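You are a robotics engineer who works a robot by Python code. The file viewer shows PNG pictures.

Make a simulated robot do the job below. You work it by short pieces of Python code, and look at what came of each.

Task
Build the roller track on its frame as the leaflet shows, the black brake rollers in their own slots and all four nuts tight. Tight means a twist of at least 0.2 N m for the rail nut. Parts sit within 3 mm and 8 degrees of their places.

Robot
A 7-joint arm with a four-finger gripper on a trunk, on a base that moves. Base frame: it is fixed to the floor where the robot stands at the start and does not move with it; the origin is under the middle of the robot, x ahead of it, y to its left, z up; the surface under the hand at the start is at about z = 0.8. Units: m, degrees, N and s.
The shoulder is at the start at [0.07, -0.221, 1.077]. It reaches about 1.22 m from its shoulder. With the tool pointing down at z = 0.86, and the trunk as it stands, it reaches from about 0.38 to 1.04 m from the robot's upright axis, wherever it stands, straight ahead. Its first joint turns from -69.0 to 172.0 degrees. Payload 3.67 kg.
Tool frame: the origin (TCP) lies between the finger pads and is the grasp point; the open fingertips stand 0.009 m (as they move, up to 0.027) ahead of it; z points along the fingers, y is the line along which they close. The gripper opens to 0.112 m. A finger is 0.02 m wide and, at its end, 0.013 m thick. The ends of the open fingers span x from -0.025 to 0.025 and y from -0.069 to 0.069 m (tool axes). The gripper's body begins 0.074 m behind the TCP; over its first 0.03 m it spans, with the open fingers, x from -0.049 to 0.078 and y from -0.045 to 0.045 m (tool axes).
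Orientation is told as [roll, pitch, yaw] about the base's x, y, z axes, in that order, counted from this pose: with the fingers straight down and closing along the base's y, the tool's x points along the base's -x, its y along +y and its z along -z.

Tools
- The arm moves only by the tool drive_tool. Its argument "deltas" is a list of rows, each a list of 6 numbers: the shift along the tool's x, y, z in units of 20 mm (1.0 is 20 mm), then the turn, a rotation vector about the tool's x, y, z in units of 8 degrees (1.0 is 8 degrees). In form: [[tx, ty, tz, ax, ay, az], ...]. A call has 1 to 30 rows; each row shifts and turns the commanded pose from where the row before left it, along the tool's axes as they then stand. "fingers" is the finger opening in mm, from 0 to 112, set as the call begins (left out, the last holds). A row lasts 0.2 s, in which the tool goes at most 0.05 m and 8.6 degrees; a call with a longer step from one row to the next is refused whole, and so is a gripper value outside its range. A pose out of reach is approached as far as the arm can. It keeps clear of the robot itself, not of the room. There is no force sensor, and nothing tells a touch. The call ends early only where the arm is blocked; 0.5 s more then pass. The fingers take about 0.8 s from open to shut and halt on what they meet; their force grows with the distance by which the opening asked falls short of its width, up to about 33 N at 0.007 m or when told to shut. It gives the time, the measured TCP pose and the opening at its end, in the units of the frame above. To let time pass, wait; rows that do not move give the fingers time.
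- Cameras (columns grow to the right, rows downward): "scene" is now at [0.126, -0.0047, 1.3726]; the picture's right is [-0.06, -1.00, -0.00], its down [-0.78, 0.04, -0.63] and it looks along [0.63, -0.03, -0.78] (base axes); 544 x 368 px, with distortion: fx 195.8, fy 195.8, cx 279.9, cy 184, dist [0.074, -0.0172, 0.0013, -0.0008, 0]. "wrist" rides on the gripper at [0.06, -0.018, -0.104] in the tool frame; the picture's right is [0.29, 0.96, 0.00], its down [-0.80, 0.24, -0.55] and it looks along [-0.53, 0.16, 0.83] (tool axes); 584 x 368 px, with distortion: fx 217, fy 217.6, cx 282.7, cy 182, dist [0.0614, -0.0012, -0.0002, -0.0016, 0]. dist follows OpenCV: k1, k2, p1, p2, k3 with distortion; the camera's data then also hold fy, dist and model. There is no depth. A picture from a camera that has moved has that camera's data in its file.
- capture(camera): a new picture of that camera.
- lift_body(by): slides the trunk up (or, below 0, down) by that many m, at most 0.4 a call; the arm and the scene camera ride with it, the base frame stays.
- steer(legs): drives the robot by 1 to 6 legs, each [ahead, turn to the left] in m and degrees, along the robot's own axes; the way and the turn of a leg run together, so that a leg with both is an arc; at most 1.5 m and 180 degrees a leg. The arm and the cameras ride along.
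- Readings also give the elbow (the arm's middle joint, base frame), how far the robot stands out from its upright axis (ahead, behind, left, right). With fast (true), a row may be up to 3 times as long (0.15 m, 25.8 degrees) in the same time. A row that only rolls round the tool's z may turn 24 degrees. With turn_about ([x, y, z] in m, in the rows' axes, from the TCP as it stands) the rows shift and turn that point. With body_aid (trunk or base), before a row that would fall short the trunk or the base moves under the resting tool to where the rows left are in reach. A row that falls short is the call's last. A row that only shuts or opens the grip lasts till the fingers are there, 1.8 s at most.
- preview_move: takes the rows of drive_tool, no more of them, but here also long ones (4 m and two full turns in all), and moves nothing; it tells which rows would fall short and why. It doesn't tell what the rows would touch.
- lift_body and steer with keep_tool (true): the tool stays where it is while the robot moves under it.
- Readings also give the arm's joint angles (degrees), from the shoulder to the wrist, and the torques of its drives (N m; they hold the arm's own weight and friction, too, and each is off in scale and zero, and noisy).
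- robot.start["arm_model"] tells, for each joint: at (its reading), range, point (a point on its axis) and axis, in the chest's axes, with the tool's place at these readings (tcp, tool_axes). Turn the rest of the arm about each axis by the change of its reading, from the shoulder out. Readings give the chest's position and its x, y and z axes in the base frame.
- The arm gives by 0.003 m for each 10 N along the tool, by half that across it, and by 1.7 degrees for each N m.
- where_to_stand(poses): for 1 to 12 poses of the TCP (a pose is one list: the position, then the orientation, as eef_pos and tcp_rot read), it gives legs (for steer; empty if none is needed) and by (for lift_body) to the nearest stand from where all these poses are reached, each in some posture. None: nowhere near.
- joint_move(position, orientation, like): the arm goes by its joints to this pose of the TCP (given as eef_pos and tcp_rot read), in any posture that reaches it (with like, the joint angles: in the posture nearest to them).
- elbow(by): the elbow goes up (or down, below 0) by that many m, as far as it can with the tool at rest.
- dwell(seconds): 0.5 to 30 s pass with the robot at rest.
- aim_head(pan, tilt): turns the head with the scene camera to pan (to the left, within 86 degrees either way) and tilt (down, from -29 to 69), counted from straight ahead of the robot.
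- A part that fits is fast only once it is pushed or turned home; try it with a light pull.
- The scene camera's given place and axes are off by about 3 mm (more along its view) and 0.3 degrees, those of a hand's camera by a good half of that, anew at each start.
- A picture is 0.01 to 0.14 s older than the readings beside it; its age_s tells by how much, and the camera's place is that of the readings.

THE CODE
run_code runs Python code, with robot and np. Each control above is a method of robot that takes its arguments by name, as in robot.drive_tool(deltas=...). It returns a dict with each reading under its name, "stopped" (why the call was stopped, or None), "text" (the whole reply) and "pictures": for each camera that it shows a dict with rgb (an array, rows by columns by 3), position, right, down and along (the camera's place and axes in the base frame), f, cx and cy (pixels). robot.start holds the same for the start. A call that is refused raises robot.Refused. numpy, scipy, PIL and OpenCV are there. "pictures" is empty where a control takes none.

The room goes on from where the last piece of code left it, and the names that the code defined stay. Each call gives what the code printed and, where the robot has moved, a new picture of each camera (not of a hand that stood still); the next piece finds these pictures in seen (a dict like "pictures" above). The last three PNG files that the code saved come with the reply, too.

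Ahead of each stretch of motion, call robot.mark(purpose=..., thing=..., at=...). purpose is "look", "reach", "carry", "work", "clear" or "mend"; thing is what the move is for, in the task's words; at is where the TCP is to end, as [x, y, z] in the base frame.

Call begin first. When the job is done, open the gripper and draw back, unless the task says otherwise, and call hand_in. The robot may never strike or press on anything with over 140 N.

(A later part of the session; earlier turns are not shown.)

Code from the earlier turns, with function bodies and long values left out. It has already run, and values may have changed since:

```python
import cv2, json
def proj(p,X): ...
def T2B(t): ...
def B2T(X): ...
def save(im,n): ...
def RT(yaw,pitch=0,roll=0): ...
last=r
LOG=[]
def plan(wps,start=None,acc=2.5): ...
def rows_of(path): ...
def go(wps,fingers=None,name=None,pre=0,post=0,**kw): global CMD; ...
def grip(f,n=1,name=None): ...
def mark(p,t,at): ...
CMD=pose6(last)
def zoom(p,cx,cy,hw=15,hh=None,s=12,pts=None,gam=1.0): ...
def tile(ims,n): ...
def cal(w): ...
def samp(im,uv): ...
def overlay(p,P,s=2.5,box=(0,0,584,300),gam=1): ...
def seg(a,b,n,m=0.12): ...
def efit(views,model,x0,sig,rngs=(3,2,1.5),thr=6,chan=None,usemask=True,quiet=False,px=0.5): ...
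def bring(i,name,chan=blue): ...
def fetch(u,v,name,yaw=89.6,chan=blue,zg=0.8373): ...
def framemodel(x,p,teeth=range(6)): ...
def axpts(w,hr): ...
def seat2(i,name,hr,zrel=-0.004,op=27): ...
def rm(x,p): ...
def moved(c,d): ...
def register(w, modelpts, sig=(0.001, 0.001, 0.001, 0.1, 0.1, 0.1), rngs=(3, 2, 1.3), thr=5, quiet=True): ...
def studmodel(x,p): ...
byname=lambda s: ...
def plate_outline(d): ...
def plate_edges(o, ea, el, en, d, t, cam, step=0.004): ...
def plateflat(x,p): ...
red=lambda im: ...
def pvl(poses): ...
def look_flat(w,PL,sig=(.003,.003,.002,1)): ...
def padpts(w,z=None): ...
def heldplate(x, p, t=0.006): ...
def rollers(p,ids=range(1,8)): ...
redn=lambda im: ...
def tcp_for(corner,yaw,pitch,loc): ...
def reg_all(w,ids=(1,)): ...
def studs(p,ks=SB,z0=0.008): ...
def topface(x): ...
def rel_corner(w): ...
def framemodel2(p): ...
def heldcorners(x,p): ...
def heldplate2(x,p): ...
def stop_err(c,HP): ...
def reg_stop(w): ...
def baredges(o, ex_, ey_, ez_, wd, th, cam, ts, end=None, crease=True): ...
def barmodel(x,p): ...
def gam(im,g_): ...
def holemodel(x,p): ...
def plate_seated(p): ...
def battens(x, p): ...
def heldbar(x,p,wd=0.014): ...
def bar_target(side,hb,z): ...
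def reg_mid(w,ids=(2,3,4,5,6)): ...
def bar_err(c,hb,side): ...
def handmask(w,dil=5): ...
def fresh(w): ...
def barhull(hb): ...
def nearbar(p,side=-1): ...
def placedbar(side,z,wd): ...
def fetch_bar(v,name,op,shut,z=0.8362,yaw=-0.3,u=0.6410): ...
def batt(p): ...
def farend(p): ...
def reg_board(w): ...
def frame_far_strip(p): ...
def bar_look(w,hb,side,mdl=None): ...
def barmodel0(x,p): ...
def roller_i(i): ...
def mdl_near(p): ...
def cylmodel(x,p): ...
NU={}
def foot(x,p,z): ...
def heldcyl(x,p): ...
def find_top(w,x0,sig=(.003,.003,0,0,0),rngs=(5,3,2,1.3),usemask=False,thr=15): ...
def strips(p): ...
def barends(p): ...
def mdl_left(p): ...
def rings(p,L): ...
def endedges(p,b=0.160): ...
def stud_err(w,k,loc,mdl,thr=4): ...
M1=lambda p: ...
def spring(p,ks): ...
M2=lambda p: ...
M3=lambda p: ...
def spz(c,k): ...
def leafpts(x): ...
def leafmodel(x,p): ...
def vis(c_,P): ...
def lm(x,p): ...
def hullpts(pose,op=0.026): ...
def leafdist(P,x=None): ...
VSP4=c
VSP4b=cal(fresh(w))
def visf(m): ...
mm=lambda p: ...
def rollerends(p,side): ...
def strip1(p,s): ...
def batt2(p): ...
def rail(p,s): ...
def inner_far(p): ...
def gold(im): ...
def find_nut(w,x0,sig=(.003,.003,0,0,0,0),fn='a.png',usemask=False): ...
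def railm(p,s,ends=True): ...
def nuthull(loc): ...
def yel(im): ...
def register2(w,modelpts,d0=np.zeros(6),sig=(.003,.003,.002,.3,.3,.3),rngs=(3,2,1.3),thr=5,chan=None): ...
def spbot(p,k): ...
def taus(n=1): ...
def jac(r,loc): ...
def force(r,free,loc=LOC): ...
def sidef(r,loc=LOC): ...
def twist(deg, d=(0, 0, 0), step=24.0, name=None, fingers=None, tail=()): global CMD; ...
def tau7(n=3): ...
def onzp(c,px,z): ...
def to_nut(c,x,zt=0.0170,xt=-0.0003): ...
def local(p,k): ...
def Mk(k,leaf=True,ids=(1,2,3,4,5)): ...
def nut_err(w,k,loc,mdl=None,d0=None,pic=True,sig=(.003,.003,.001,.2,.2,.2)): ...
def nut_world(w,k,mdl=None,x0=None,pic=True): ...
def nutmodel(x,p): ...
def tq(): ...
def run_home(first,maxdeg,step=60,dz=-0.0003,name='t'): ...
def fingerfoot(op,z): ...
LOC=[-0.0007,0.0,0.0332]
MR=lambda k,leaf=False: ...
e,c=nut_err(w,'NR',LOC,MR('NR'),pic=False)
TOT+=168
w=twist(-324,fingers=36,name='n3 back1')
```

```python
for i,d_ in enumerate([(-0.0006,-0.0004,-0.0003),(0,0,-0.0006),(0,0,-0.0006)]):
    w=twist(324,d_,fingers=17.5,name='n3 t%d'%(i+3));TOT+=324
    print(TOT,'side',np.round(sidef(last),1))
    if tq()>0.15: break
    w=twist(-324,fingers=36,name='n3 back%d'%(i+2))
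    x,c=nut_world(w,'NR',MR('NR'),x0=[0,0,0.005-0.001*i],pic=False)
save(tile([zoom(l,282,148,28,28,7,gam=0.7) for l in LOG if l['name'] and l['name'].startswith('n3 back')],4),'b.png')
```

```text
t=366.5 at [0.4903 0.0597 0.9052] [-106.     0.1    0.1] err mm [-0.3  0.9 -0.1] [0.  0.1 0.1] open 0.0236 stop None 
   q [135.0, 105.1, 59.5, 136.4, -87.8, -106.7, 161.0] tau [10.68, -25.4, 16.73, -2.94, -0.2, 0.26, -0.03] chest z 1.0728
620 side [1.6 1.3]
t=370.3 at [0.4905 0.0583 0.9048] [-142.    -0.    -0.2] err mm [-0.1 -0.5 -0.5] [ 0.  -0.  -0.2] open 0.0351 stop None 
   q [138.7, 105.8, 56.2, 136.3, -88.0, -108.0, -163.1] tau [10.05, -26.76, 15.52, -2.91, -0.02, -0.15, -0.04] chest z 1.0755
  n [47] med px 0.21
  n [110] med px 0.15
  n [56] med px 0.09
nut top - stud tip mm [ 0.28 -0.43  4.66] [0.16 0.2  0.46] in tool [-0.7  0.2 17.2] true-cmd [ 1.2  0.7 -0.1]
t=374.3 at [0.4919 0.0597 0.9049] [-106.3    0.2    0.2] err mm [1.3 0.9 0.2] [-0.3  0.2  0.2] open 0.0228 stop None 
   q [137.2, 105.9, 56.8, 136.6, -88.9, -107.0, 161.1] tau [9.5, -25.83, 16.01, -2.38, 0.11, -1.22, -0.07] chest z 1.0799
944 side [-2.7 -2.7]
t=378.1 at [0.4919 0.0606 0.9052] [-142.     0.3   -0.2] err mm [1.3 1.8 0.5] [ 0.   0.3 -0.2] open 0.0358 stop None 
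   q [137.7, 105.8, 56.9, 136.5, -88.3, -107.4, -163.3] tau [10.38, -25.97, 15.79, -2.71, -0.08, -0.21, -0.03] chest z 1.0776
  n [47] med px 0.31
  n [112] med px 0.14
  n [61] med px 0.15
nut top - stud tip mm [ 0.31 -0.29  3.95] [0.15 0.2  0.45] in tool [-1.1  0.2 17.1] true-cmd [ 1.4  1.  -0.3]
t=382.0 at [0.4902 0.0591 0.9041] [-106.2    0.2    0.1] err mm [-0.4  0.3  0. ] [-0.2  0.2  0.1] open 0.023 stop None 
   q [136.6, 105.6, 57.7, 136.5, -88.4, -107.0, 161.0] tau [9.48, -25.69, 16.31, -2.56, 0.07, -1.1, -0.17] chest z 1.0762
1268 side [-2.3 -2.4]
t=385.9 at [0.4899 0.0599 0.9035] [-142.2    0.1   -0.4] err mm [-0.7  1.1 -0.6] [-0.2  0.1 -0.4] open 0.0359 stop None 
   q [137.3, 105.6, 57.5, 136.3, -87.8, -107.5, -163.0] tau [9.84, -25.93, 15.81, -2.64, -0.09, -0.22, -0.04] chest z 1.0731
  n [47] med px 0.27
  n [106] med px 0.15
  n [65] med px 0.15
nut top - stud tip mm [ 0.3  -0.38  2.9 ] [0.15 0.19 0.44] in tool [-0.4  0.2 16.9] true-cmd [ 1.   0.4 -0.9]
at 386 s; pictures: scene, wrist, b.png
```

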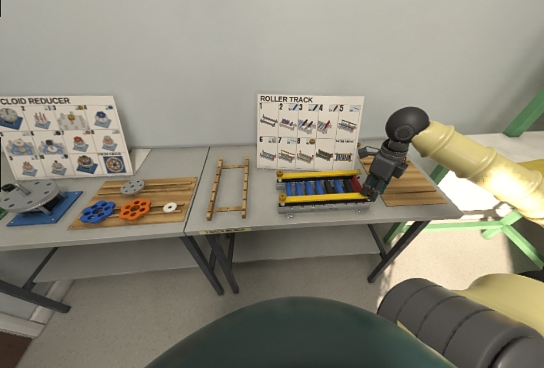

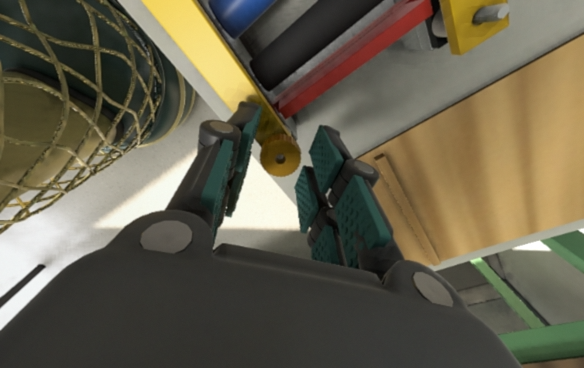

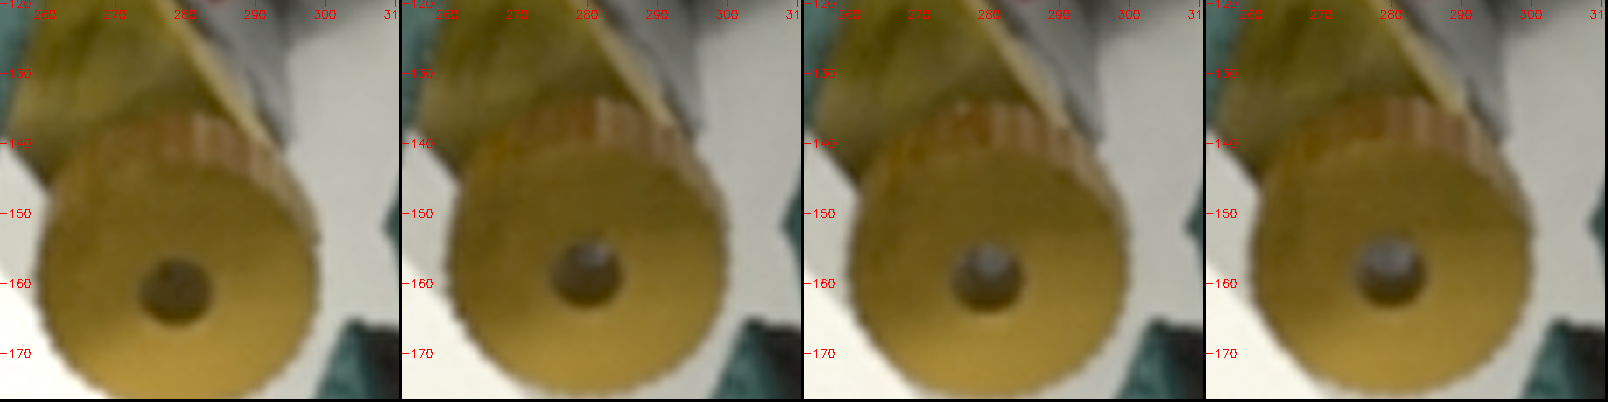

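```python
w,t=run_home(168,324,step=52,name='n3 t6');TOT+=t;print(TOT,t,'side',np.round(sidef(last),1))
```

```text
t=388.8 at [0.4916 0.0599 0.9039] [49.7 -0.5  0.1] err mm [1.  1.1 0.1] [-0.3 -0.5  0.1] open 0.0236 stop None 
   q [138.4, 106.2, 55.7, 136.6, -89.1, -107.1, 4.9] tau [9.47, -25.69, 15.88, -2.36, 0.21, -0.93, -0.02] chest z 1.0801
t=389.8 at [0.4925 0.0602 0.9036] [-1.9 -0.4  0.2] err mm [ 1.9  1.4 -0.2] [ 0.1 -0.4  0.2] open 0.0236 stop None 
   q [137.8, 106.0, 56.4, 136.6, -88.9, -107.1, 56.6] tau [8.88, -25.59, 15.22, -1.73, 0.77, -1.43, 0.04] chest z 1.0783
t=390.8 at [0.4912 0.0591 0.9033] [-53.7   0.1   0.4] err mm [ 0.6  0.3 -0.5] [0.3 0.1 0.4] open 0.0231 stop None 
   q [136.6, 105.7, 57.9, 136.5, -88.2, -107.0, 108.6] tau [10.19, -25.02, 16.25, -2.82, -0.03, -1.06, 0.12] chest z 1.0747
t=391.8 at [0.491  0.0593 0.9031] [-106.1    0.5    0.2] err mm [ 0.4  0.5 -0.7] [-0.1  0.5  0.2] open 0.0231 stop None 
   q [136.5, 105.8, 57.8, 136.5, -88.4, -106.8, 160.8] tau [9.78, -25.35, 16.22, -2.83, 0.1, -1.17, -0.02] chest z 1.0753
1592 324 side [-2.6 -2.5]
at 392 s; pictures: scene, wrist
```

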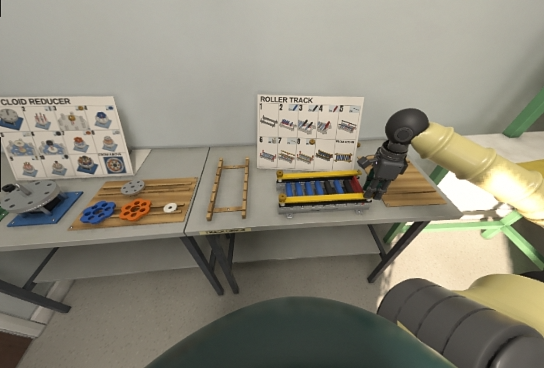

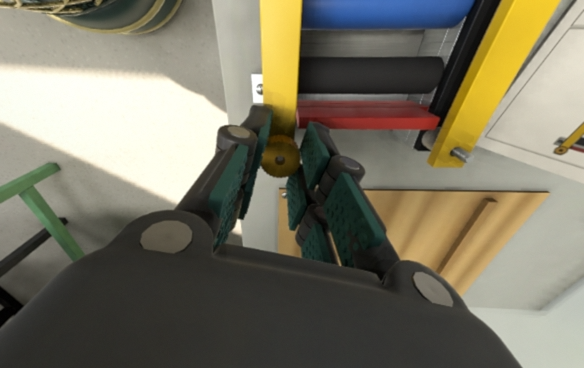

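```python
def knurl(l,x=None):
    c=cal(l);xx,sd=efit([c],nutmodel,[-0.0005,0,0.017,0.0128,0.0032,0.0102],[.003,.003,0,0,0,0],rngs=(3,2,1.3),thr=3,usemask=True,quiet=True)
    an=np.radians(np.arange(-180,180,0.5));ims=[]
    def pts(r,z): return c['tcp']+np.stack([xx[0]+r*np.cos(an),xx[1]+r*np.sin(an),np.full(len(an),xx[2]+z)],1)@c['R'].T
    G=np.array([proj(c,pts(r,z)) for r,z in [(0.0128,z) for z in np.linspace(0.009,0,18)]+[(r,0) for r in np.linspace(0.0145,0.0105,24)]]).astype(np.float32)
    return cv2.remap(l['rgb'],G[...,0],G[...,1],cv2.INTER_CUBIC),xx
L_=[l for l in LOG if l['name']=='n3 t6']+[l for l in LOG if l['name'] in('n3 back4',)]
L_=L_[-1:]+L_[:-1]+[fresh(w)]
ims=[]
for l in L_:
    im,xx=knurl(l);g=im.astype(np.float32);g=np.clip(128+(g-cv2.blur(g,(31,1)))*5,0,255).astype(np.uint8)
    ims.append(cv2.resize(np.vstack([im,g]),None,fx=2,fy=1.6));print(l['name'],np.round(l['cmd'][3]),np.round(xx[:2]*1000,2))
save(tile(ims,1),'a.png')
save(tile([zoom(l,280,155,25,25,9,gam=0.7) for l in L_],3),'b.png')
```

```text
n3 back4 218.0 [-0.45  0.16]
n3 t6 50.0 [-0.46 -0.06]
n3 t6 -2.0 [-0.51  0.02]
n3 t6 -54.0 [-1.11  0.19]
n3 t6 -106.0 [-1.28  0.17]
n3 t6 -106.0 [-1.3   0.19]
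at 392 s; pictures: a.png, b.png
```

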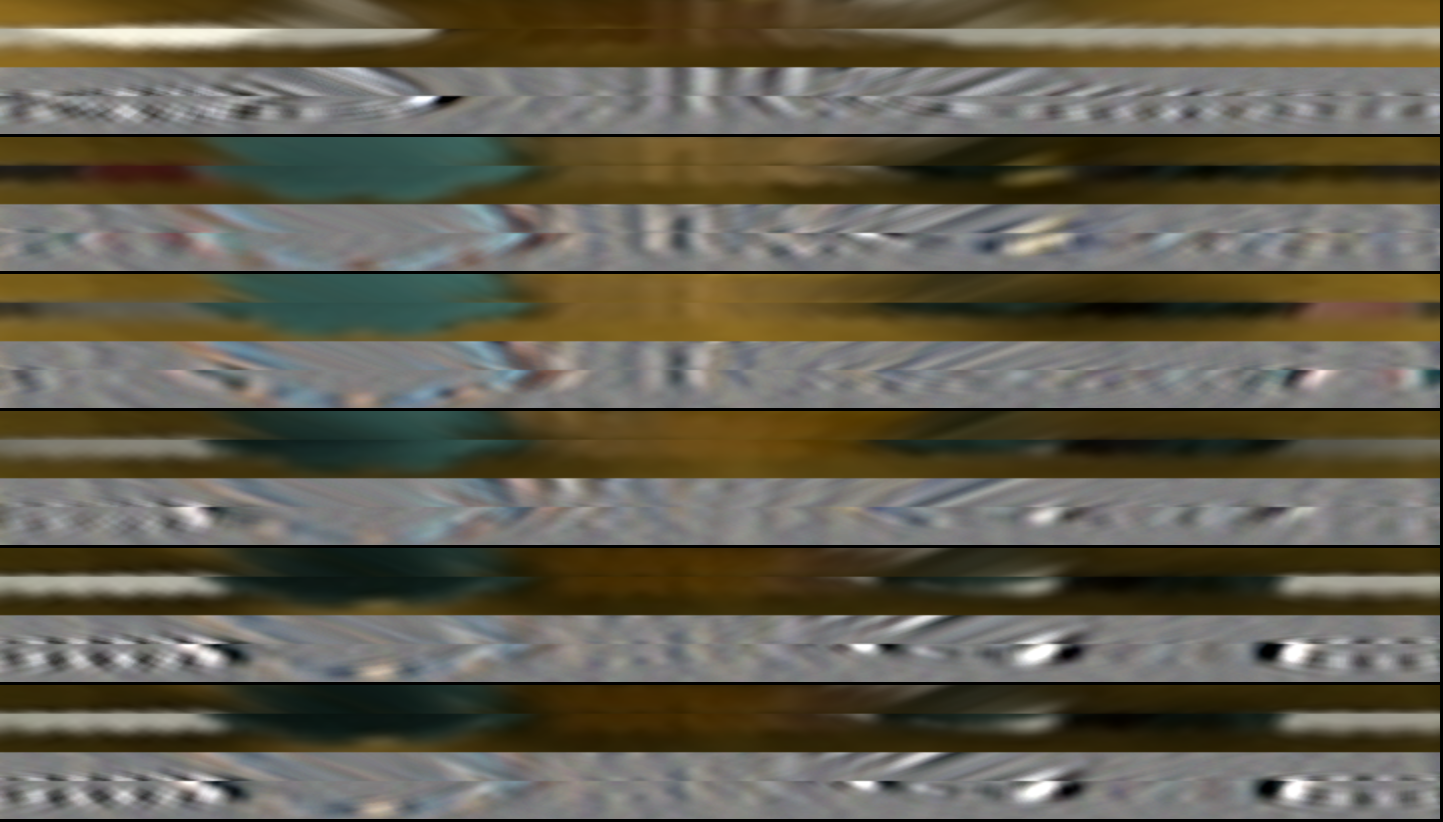

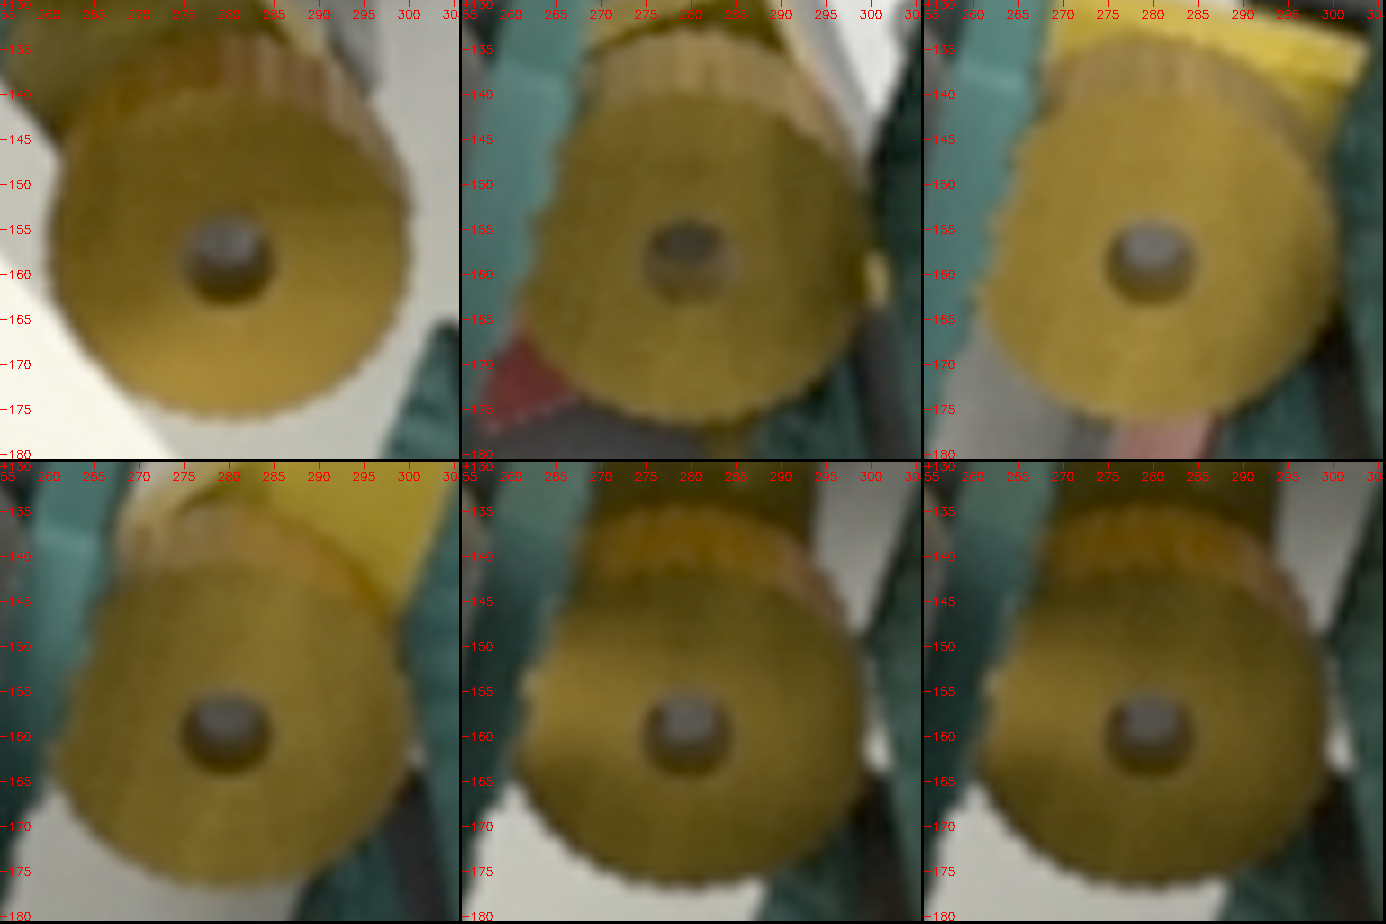

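```python
def rimsig(l):
    c=cal(l);xx,sd=efit([c],nutmodel,[-0.0008,0,0.017,0.0128,0.0032,0.0102],[.003,.003,0,0,0,0],rngs=(3,2,1.3),thr=3,usemask=True,quiet=True)
    an=np.radians(np.arange(140,226,0.5));g=l['rgb'].astype(np.float32).mean(2)
    pr=np.array([samp(g,proj(c,c['tcp']+np.stack([xx[0]+r*np.cos(an),xx[1]+r*np.sin(an),np.full(len(an),xx[2])],1)@c['R'].T)) for r in np.linspace(0.0122,0.0134,5)]).mean(0)
    pr=pr-np.polyval(np.polyfit(an,pr,4),an);wn=np.hanning(len(an))
    return {N:(pr*wn*np.exp(-1j*N*(an-np.pi))).sum()/wn.sum()*2 for N in range(24,49)}
wa=fresh(w)
w=twist(6,fingers=14,step=2,name='n3 snug');TOT+=6
wb=fresh(w)
for l in (L_[3],L_[4],wa,wb):
    S=rimsig(l);N=max(S,key=lambda n:abs(S[n]));print(N,[(n,round(abs(S[n]),1),round(np.degrees(np.angle(S[n])))) for n in (32,36,40)])
save(tile([zoom(l,280,155,25,25,12,gam=0.7) for l in (wa,wb)],2),'b.png')
```

```text
t=393.0 at [0.4911 0.0593 0.9029] [-111.8    0.3    0.1] err mm [ 0.5  0.5 -0.9] [0.2 0.3 0.1] open 0.0227 stop None 
   q [136.3, 105.6, 57.9, 136.5, -88.3, -106.8, 166.6] tau [9.53, -24.71, 16.33, -2.91, 0.05, -1.14, 0.25] chest z 1.0753
25 [(32, np.float64(2.1), -62), (36, np.float64(1.6), 92), (40, np.float64(1.3), -111)]
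25 [(32, np.float64(0.8), -9), (36, np.float64(0.5), 124), (40, np.float64(0.4), -95)]
25 [(32, np.float64(0.6), 0), (36, np.float64(0.4), 123), (40, np.float64(0.4), -100)]
25 [(32, np.float64(3.6), -37), (36, np.float64(2.8), 113), (40, np.float64(2.2), -92)]
at 393 s; pictures: scene, wrist, b.png
```

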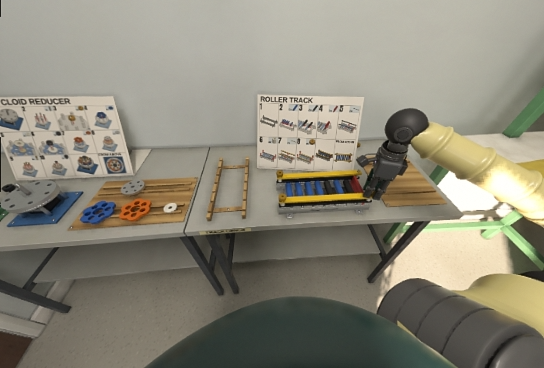

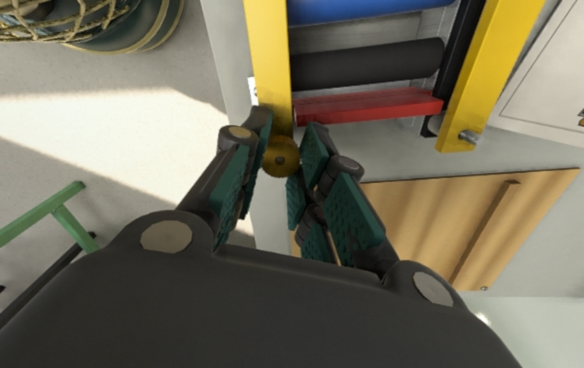

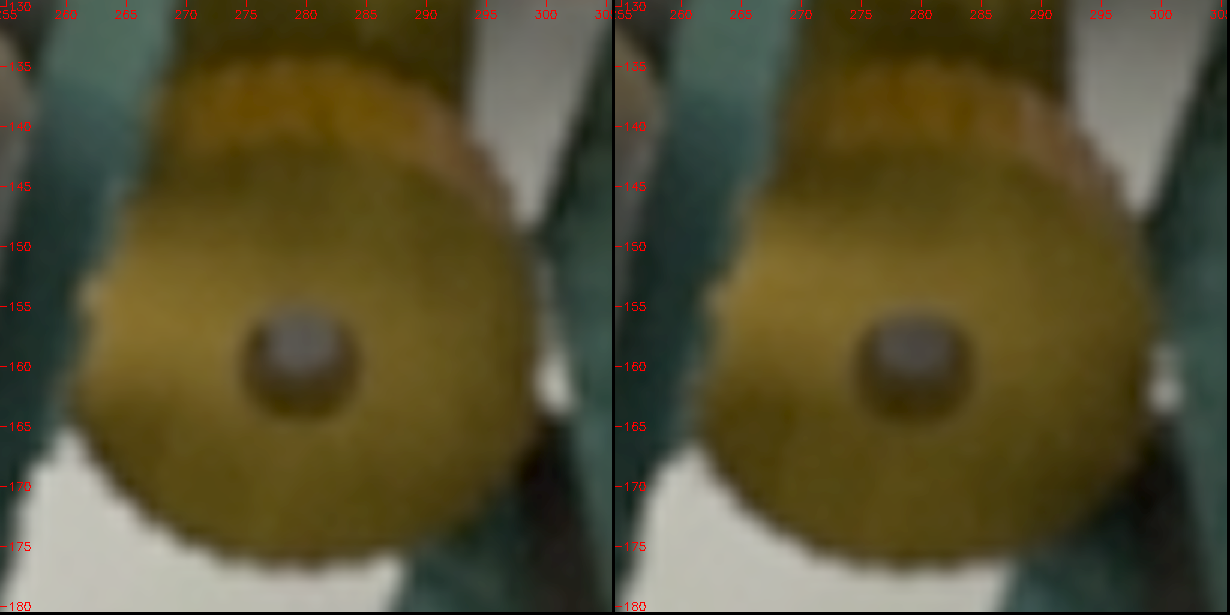

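```python
from scipy.ndimage import gaussian_filter1d as gf
def rimprof(l,a0=140,a1=235):
    c=cal(l);xx,sd=efit([c],nutmodel,[-0.0008,0,0.017,0.0128,0.0032,0.0102],[.003,.003,0,0,0,0],rngs=(3,2,1.3),thr=3,usemask=True,quiet=True)
    ad=np.arange(a0,a1,0.25);an=np.radians(ad);g=l['rgb'].astype(np.float32)[...,2]
    def ring(r): return samp(g,proj(c,c['tcp']+np.stack([xx[0]+r*np.cos(an),xx[1]+r*np.sin(an),np.full(len(an),xx[2])],1)@c['R'].T))
    pr=np.mean([ring(r) for r in np.linspace(0.0119,0.0137,10)],0);pr=gf(pr,3)
    return ad,pr-gf(pr,24)
def plotprofs(Ls,fn,a0=140,a1=235):
    im=np.full((120*len(Ls),int((a1-a0)*14),3),255,np.uint8)
    for i,l in enumerate(Ls):
        ad,p_=rimprof(l,a0,a1);cv2.polylines(im,[np.stack([(ad-a0)*14,60+120*i-np.clip(p_,-7,7)*8],1).astype(np.int32)],False,(0,0,200),1,cv2.LINE_AA)
        cv2.putText(im,'%s %.0f'%(l['name'],l['cmd'][3]),(5,12+120*i),0,0.45,(200,0,0),1)
    for a in range(a0,a1,10): cv2.line(im,((a-a0)*14,0),((a-a0)*14,im.shape[0]),(200,200,200),1);cv2.putText(im,str(a),((a-a0)*14,im.shape[0]-3),0,0.4,(0,0,0),1)
    save(im,fn)
plotprofs([L_[0],L_[3],L_[4],wa,wb,fresh(w)],'a.png')
```

```text
Traceback (most recent call last):
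  File "code187", line 15, in <module>
    plotprofs([L_[0],L_[3],L_[4],wa,wb,fresh(w)],'a.png')
    ~~~~~~~~~^^^^^^^^^^^^^^^^^^^^^^^^^^^^^^^^^^^^^^^^^^^^
  File "code187", line 11, in plotprofs
    ad,p_=rimprof(l,a0,a1);cv2.polylines(im,[np.stack([(ad-a0)*14,60+120*i-np.clip(p_,-7,7)*8],1).astype(np.int32)],False,(0,0,200),1,cv2.LINE_AA)
                                             ~~~~~~~~^^^^^^^^^^^^^^^^^^^^^^^^^^^^^^^^^^^^^^^^^^^^
ValueError: all input arrays must have the same shape
at 393 s; pictures: none, as the robot has not moved
```

```python
from scipy.ndimage import map_coordinates
def rimprof(l,a0=140,a1=235):
    c=cal(l);xx,sd=efit([c],nutmodel,[-0.0008,0,0.017,0.0128,0.0032,0.0102],[.003,.003,0,0,0,0],rngs=(3,2,1.3),thr=3,usemask=True,quiet=True)
    ad=np.arange(a0,a1,0.25);an=np.radians(ad);g=l['rgb'].astype(np.float32).mean(2)
    def ring(r):
        q=proj(c,c['tcp']+np.stack([xx[0]+r*np.cos(an),xx[1]+r*np.sin(an),np.full(len(an),xx[2])],1)@c['R'].T);return map_coordinates(g,[q[:,1],q[:,0]],order=3)
    pr=np.mean([ring(r) for r in np.linspace(0.0119,0.0137,10)],0);pr=gf(pr,3)
    return ad,pr-gf(pr,20)
plotprofs([L_[0],L_[3],L_[4],wa,wb,fresh(w)],'a.png')
```

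```text
at 393 s; pictures: a.png
```

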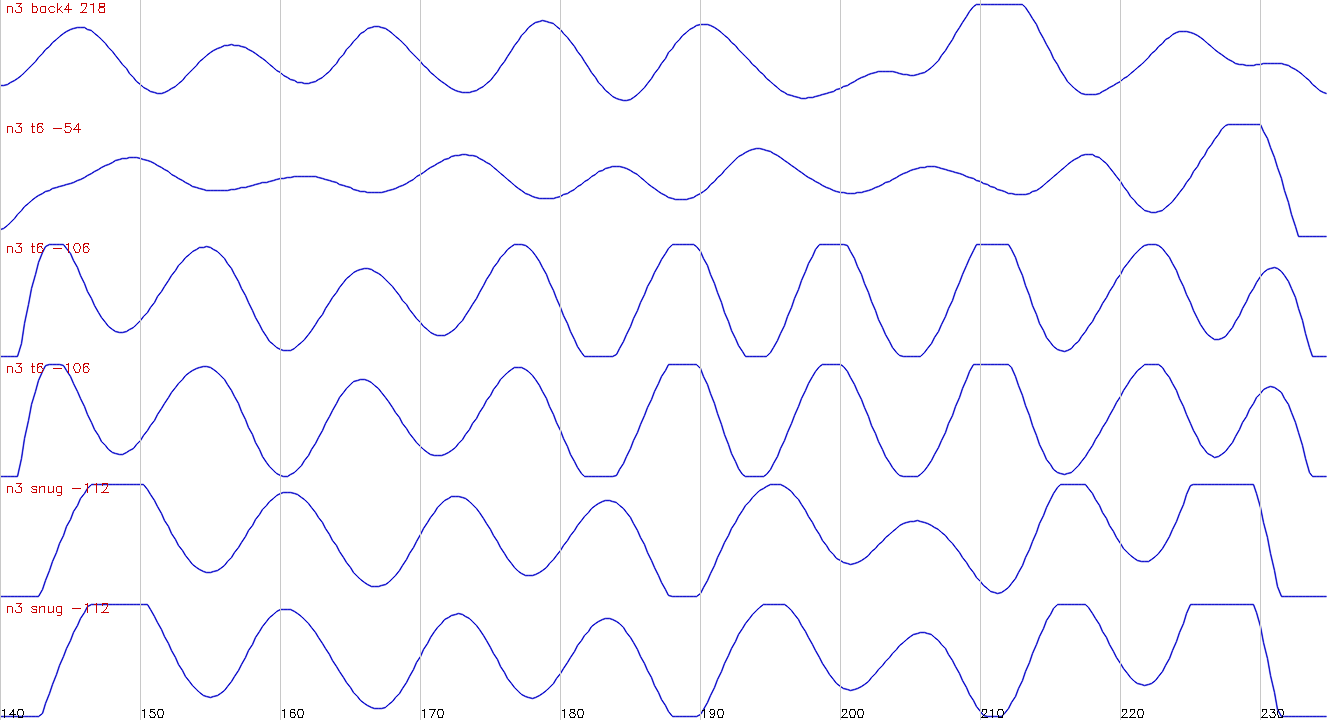

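```python
def wallm(x,p): return seg(T2B((x[0]+np.radians(x[1])*0.2,-0.25,x[2])),T2B((x[0]-np.radians(x[1])*0.05,0.0,x[2])),60,0.0)
for c_ in (VSP4,VSP4b):
    print(np.round([B2T(onzp(c_,px,0.798)) for px in ([(20,192),(120,205),(262,222)] if c_ is VSP4 else [(20,218),(100,226),(262,248)])],4))
save(tile([overlay(c_,wallm([0.935,0,0.798],c_)[0],2.5,(0,120,400,290),0.8) for c_ in (VSP4,VSP4b)],1),'a.png')
NU['n4']=np.array([0.8745,-0.0522,0.8142,0.0128,0.0032,0.015])
hv=[0.8745,-0.0530,0.859,0,0,0]
P=[([CMD[0],CMD[1],0.938],dict(v=0.15,b=0.012)),([0.60,-0.05,0.938,-55,0,0],dict(b=0.06)),([0.79,-0.062,0.895,0,0,0],dict(b=0.05)),([hv[0],hv[1],0.872,0,0,0],dict(v=0.12,b=0.01)),(hv,dict(v=0.06))]
pth=plan(P);print(np.round(pth[::2,:4],3));dd=[leafdist(hullpts(p_)).min() for p_ in pth];print(np.round(dd,3),len(pth))
print(robot.preview_move(deltas=rows_of(pth))['text'])
```

```text
[[ 0.932  -0.2299  0.798 ]
 [ 0.9325 -0.1614  0.798 ]
 [ 0.9292 -0.0321  0.798 ]]
[[ 0.9321 -0.2067  0.798 ]
 [ 0.9321 -0.1579  0.798 ]
 [ 0.9372 -0.0249  0.798 ]]
[[   0.491    0.059    0.904 -112.   ]
 [   0.496    0.053    0.938 -109.099]
 [   0.527    0.023    0.938  -93.136]
 [   0.557   -0.008    0.938  -77.145]
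 [   0.589   -0.037    0.938  -61.155]
 [   0.634   -0.052    0.93   -45.165]
 [   0.689   -0.056    0.918  -29.175]
 [   0.744   -0.059    0.905  -13.185]
 [   0.808   -0.06     0.89    -0.834]
 [   0.856   -0.055    0.877    0.   ]
 [   0.874   -0.053    0.859    0.   ]]
[0.199 0.205 0.214 0.208 0.198 0.185 0.173 0.162 0.151 0.134 0.112 0.087 0.066 0.051 0.04  0.033 0.029 0.027 0.025 0.025 0.025] 21
every row is in reach
at 393 s; pictures: scene, wrist, a.png
```

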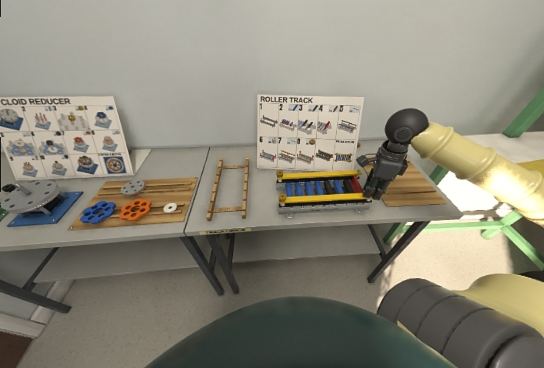

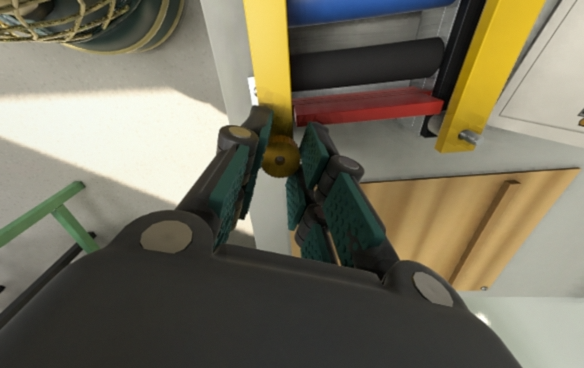

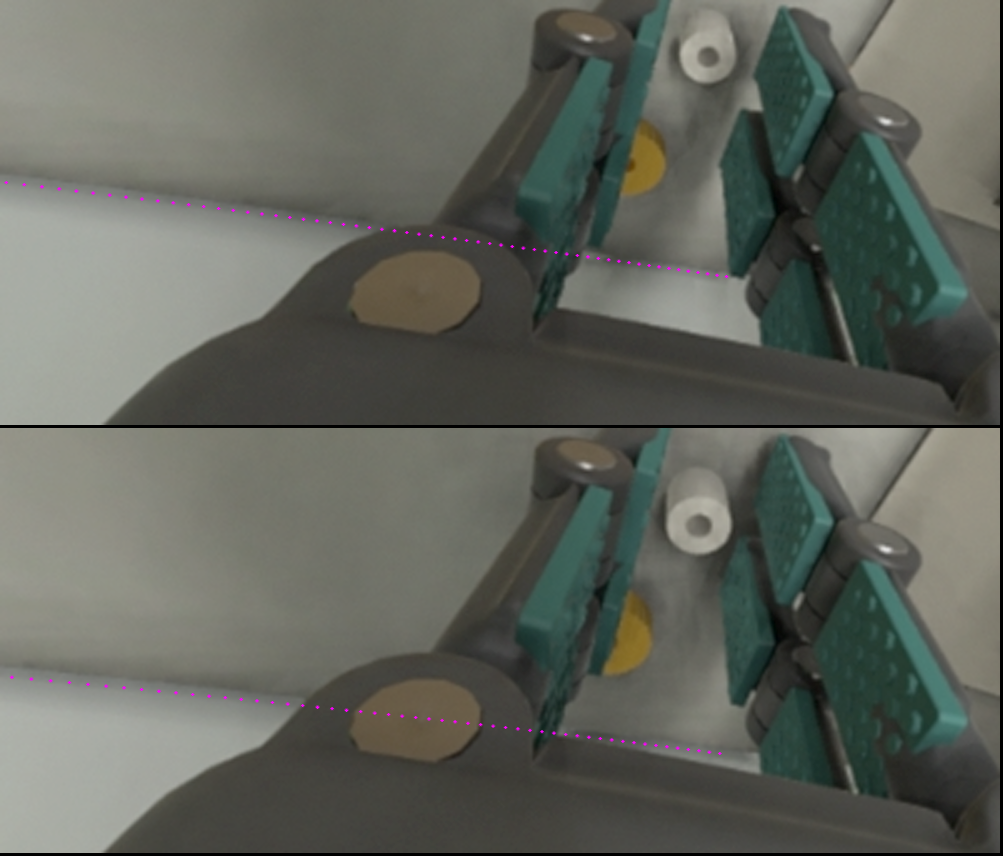

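```python
pit=0.5 if B2T(RT(0,0.5,0)@[0,0,-1.])[0]<0 else -0.5;print(pit)
hv=[0.8735,-0.0530,0.860,0,pit,0]
P=[([CMD[0],CMD[1],0.940],dict(v=0.15,b=0.012)),([0.60,-0.05,0.940,-55,0,0],dict(b=0.06)),([0.80,-0.060,0.893,0,pit,0],dict(b=0.05)),([hv[0],hv[1],0.872,0,pit,0],dict(v=0.09,b=0.01)),(hv,dict(v=0.06))]
t_=robot.preview_move(deltas=rows_of(plan(P)))['text'];assert 'every row' in t_,t_
mark("clear","third brass nut",CMD)
w=grip(36,name='n3 open')
mark("reach","fourth brass nut",(hv[0],hv[1],0.830))
w=go(P,name='above n4')
print('elbow T',np.round(B2T(np.array(last['elbow'])),3))
c=cal(fresh(w));x0=c['R'].T@(T2B(np.r_[NU['n4'][:2],0.8142])-c['tcp']);print(x0)
x,c=find_nut(w,[*x0,0.0128,0.0032,0.0102],(.003,.003,0,0,0,0))
```

```text
-0.5
t=393.8 at [0.49   0.0595 0.9034] [-112.4    0.4    0. ] err mm [-0.6  0.7 -0.4] [-0.4  0.4  0. ] open 0.0357 stop None 
   q [136.3, 105.6, 58.0, 136.5, -88.2, -106.9, 167.2] tau [10.47, -26.09, 15.52, -3.0, 0.04, -0.16, -0.03] chest z 1.0753
t=398.4 at [ 0.8746 -0.0523  0.8602] [-0.1 -0.4  0.2] err mm [1.1 0.7 0.2] [-0.1  0.1  0.2] open 0.0357 stop None 
   q [121.7, 70.6, 46.9, 76.2, -77.2, -79.7, 20.9] tau [29.73, -22.0, 18.7, -5.56, -0.04, -0.23, -0.05] chest z 1.0765
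elbow T [ 0.415 -0.184  1.16 ]
[-0.0006 -0.0001  0.0468]
  n [66] med px 0.09
nut in tool [-0.0008 -0.0007  0.0468  0.0128  0.0032  0.0102] [0.0001 0.0001 0.     0.     0.     0.    ]
at 398 s; pictures: scene, wrist, a.png
```

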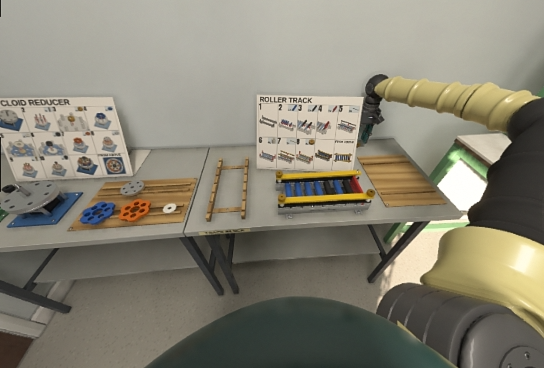

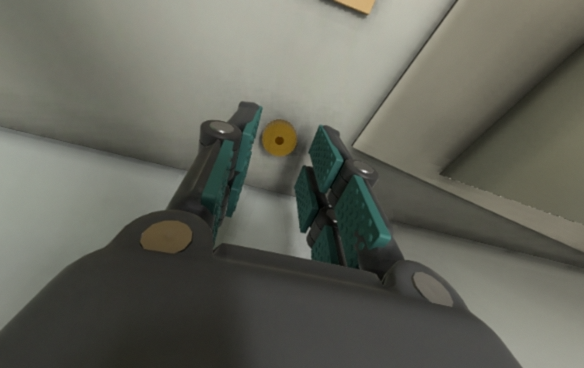

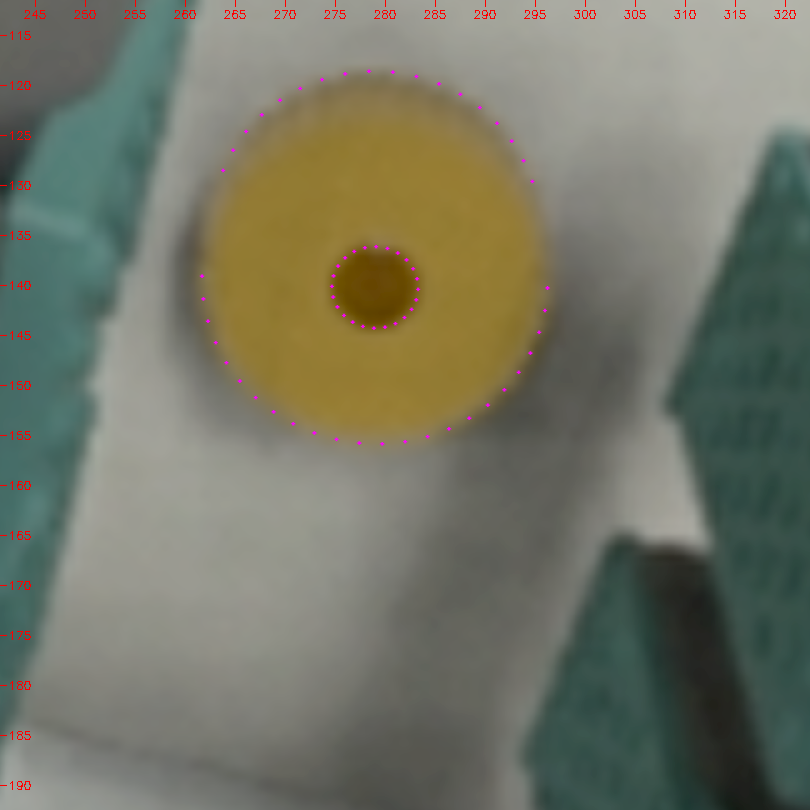

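```python
w=go([(to_nut(c,x,zt=0.0172,xt=-0.0006),dict(v=0.05))],name='at n4')
x,c=find_nut(w,[0,0,0.0170,0.0128,0.0032,0.0102],(.003,.003,0,0,0,0),fn='b.png')
assert np.hypot(x[0],x[1])<0.0022
w=grip(14,name='grip n4')
x,c=find_nut(w,[x[0],0,0.0170,0.0128,0.0032,0.0102],(.003,.003,0,0,0,0),usemask=True)
hv=[0.6087,0.0585,0.9212,200,0,0]
P=[([CMD[0]-0.001,CMD[1],0.855],dict(v=0.1,b=0.006)),([0.80,-0.075,0.905,8,0,0],dict(b=0.04)),([0.69,-0.06,0.938,95,0,0],dict(b=0.08)),([hv[0],hv[1],0.936,hv[3]],dict(v=0.22,b=0.008)),(hv,dict(v=0.04))]
pth=plan(P);print(np.round(pth[::3,:4],3));dd=[leafdist(hullpts(p_)).min() for p_ in pth];print(np.round(dd,3),len(pth),np.round(max(B2T(hullpts(p_))[:,0].max() for p_ in pth),4))
rows=rows_of(pth);print(robot.preview_move(deltas=rows[:30])['text'])
```

```text
t=400.3 at [ 0.8735 -0.0539  0.8302] [-0.2 -0.5  0.2] err mm [-0.4 -0.3 -0.2] [-0.2  0.   0.2] open 0.0357 stop None 
   q [120.3, 70.5, 45.7, 76.7, -77.2, -76.9, 21.4] tau [29.39, -21.55, 18.82, -5.6, 0.0, -0.15, -0.09] chest z 1.076
  n [66] med px 0.1
nut in tool [-0.0014  0.0005  0.017   0.0128  0.0032  0.0102] [0.0001 0.0001 0.     0.     0.     0.    ]
t=401.4 at [ 0.8731 -0.0542  0.8301] [-0.2 -0.4  0.3] err mm [-0.8 -0.6 -0.3] [-0.2  0.1  0.3] open 0.0238 stop None 
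   q [119.9, 70.5, 45.7, 76.2, -76.7, -76.7, 20.8] tau [28.26, -20.98, 17.21, -5.87, -0.29, 0.04, -0.03] chest z 1.0764
  n [43] med px 0.07
nut in tool [-0.0018  0.0001  0.017   0.0128  0.0032  0.0102] [0.0001 0.0001 0.     0.     0.     0.    ]
[[  0.874  -0.054   0.83    0.   ]
 [  0.83   -0.066   0.884   4.693]
 [  0.776  -0.072   0.912  27.1  ]
 [  0.746  -0.068   0.921  50.612]
 [  0.716  -0.064   0.93   74.124]
 [  0.689  -0.055   0.937  97.637]
 [  0.67   -0.03    0.938 121.149]
 [  0.652  -0.004   0.937 144.662]
 [  0.633   0.023   0.937 168.174]
 [  0.615   0.049   0.936 191.686]
 [  0.609   0.058   0.921 200.   ]]
[0.032 0.029 0.031 0.036 0.035 0.028 0.025 0.024 0.032 0.047 0.063 0.056 0.05  0.051 0.057 0.066 0.077 0.082 0.084 0.079 0.069 0.054 0.045 0.049 0.06  0.071
 0.073 0.08  0.087 0.085 0.082] 31 0.9223
every row is in reach
at 401 s; pictures: scene, wrist, b.png, a.png
```

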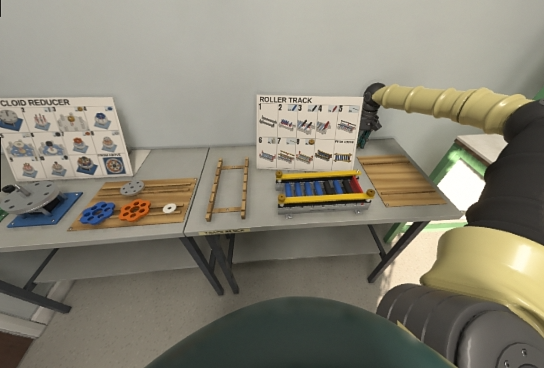

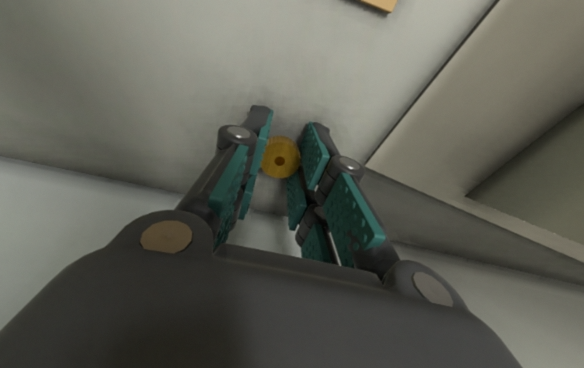

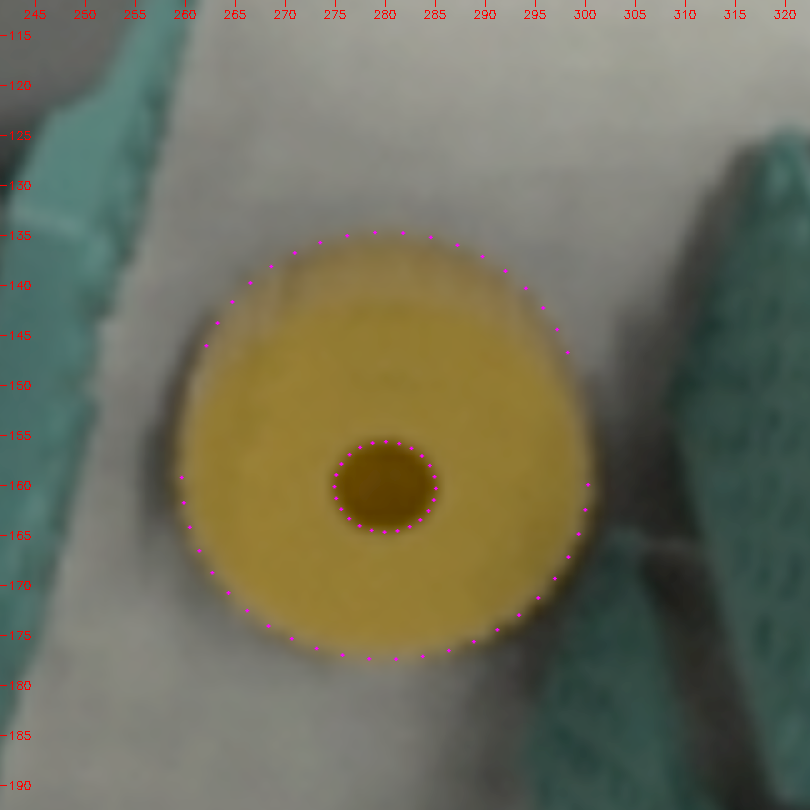

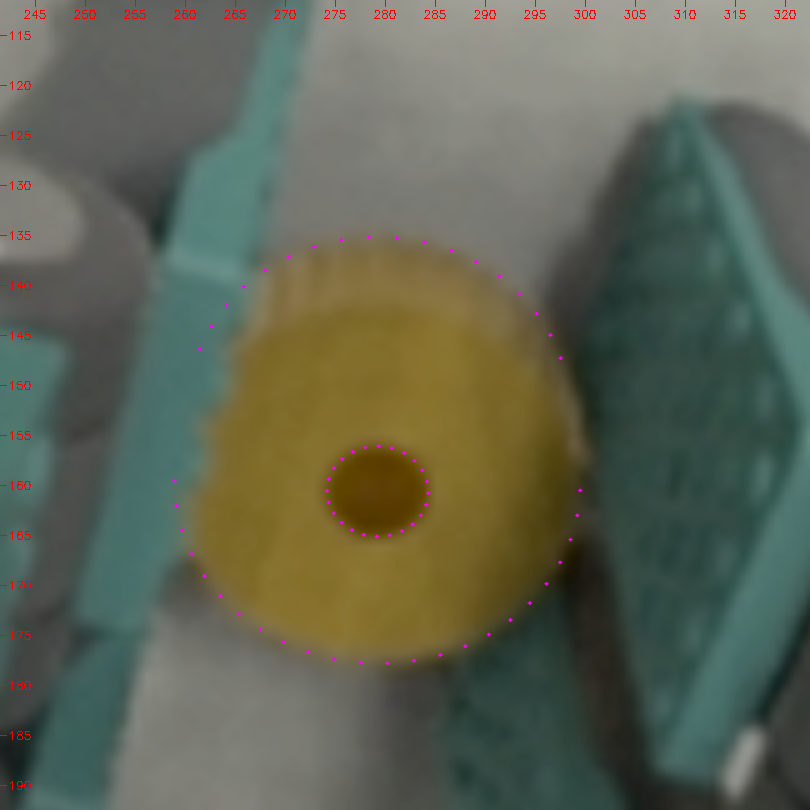

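```python
for nm in('grip n1','grip n2','grip n3','grip n4'):
    l=[l for l in LOG if l['name']==nm][0];xx,sd=efit([cal(l)],nutmodel,[-0.001,0,0.0165,0.0128,0.0032,0.0102],[.003,.003,.003,0,0,0],rngs=(3,2,1.3),thr=3,usemask=True,quiet=True);print(nm,np.round(xx[:3]*1000,1),np.round(sd[:3]*1000,1),np.round(l['tcp'][2],4))
LOC=[-0.0011,0.0001,0.0318]
hv=[0.6090,0.0585,0.9200,200,0,0]
P=[([CMD[0]-0.001,CMD[1],0.855],dict(v=0.1,b=0.006)),([0.80,-0.075,0.905,10,0,0],dict(b=0.04)),([0.69,-0.06,0.938,95,0,0],dict(b=0.08)),([hv[0],hv[1],0.934,hv[3]],dict(v=0.22,b=0.008)),(hv,dict(v=0.045))]
pth=plan(P);rows=rows_of(pth);assert len(rows)<=30 and min(leafdist(hullpts(p_)).min() for p_ in pth)>0.02
t_=robot.preview_move(deltas=rows)['text'];assert 'every row' in t_,t_
mark("carry","fourth brass nut",(hv[0],hv[1],0.906))
w=go(P,name='hover n4')
print('elbow T',np.round(B2T(np.array(last['elbow'])),3))
x,c=find_nut(w,[-0.0011,0,0.0156,0.0128,0.0032,0.0102],(.003,.003,0,0,0,0),usemask=True)
e,c=nut_err(w,'FR',LOC,MR('FR',True))
```

```text
grip n1 [-0.8  0.  16.8] [0.3 0.1 0.7] 0.8315
grip n2 [-1.3  0.2 18. ] [0.3 0.1 0.7] 0.8296
grip n3 [-0.6 -0.1 16.5] [0.4 0.1 0.7] 0.8302
grip n4 [-2.   0.2 17.5] [0.3 0.1 0.7] 0.8301
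t=408.0 at [0.609  0.059  0.9191] [-160.1    0.3   -0.4] err mm [-0.   0.5 -0.9] [-0.1  0.3 -0.4] open 0.0238 stop None 
   q [137.8, 93.3, 51.4, 121.4, -87.2, -98.8, -150.4] tau [17.3, -28.12, 19.03, -3.06, -0.06, -0.32, -0.02] chest z 1.0797
elbow T [ 0.272 -0.277  1.062]
  n [44] med px 0.16
nut in tool [-0.0011 -0.0001  0.0156  0.0128  0.0032  0.0102] [0.0001 0.0001 0.     0.     0.     0.    ]
  n [75] med px 0.22
  n [154] med px 0.24
nut bottom - stud tip mm [ 0.3 -0.9  3.5] lean [ 0.   -0.19] true-cmd [ 1.4 -0.1 -1.3] d [ 0.8 -1.9 -0.1] [-0.17  0.13  0.16]
at 408 s; pictures: scene, wrist, b.png, a.png
```

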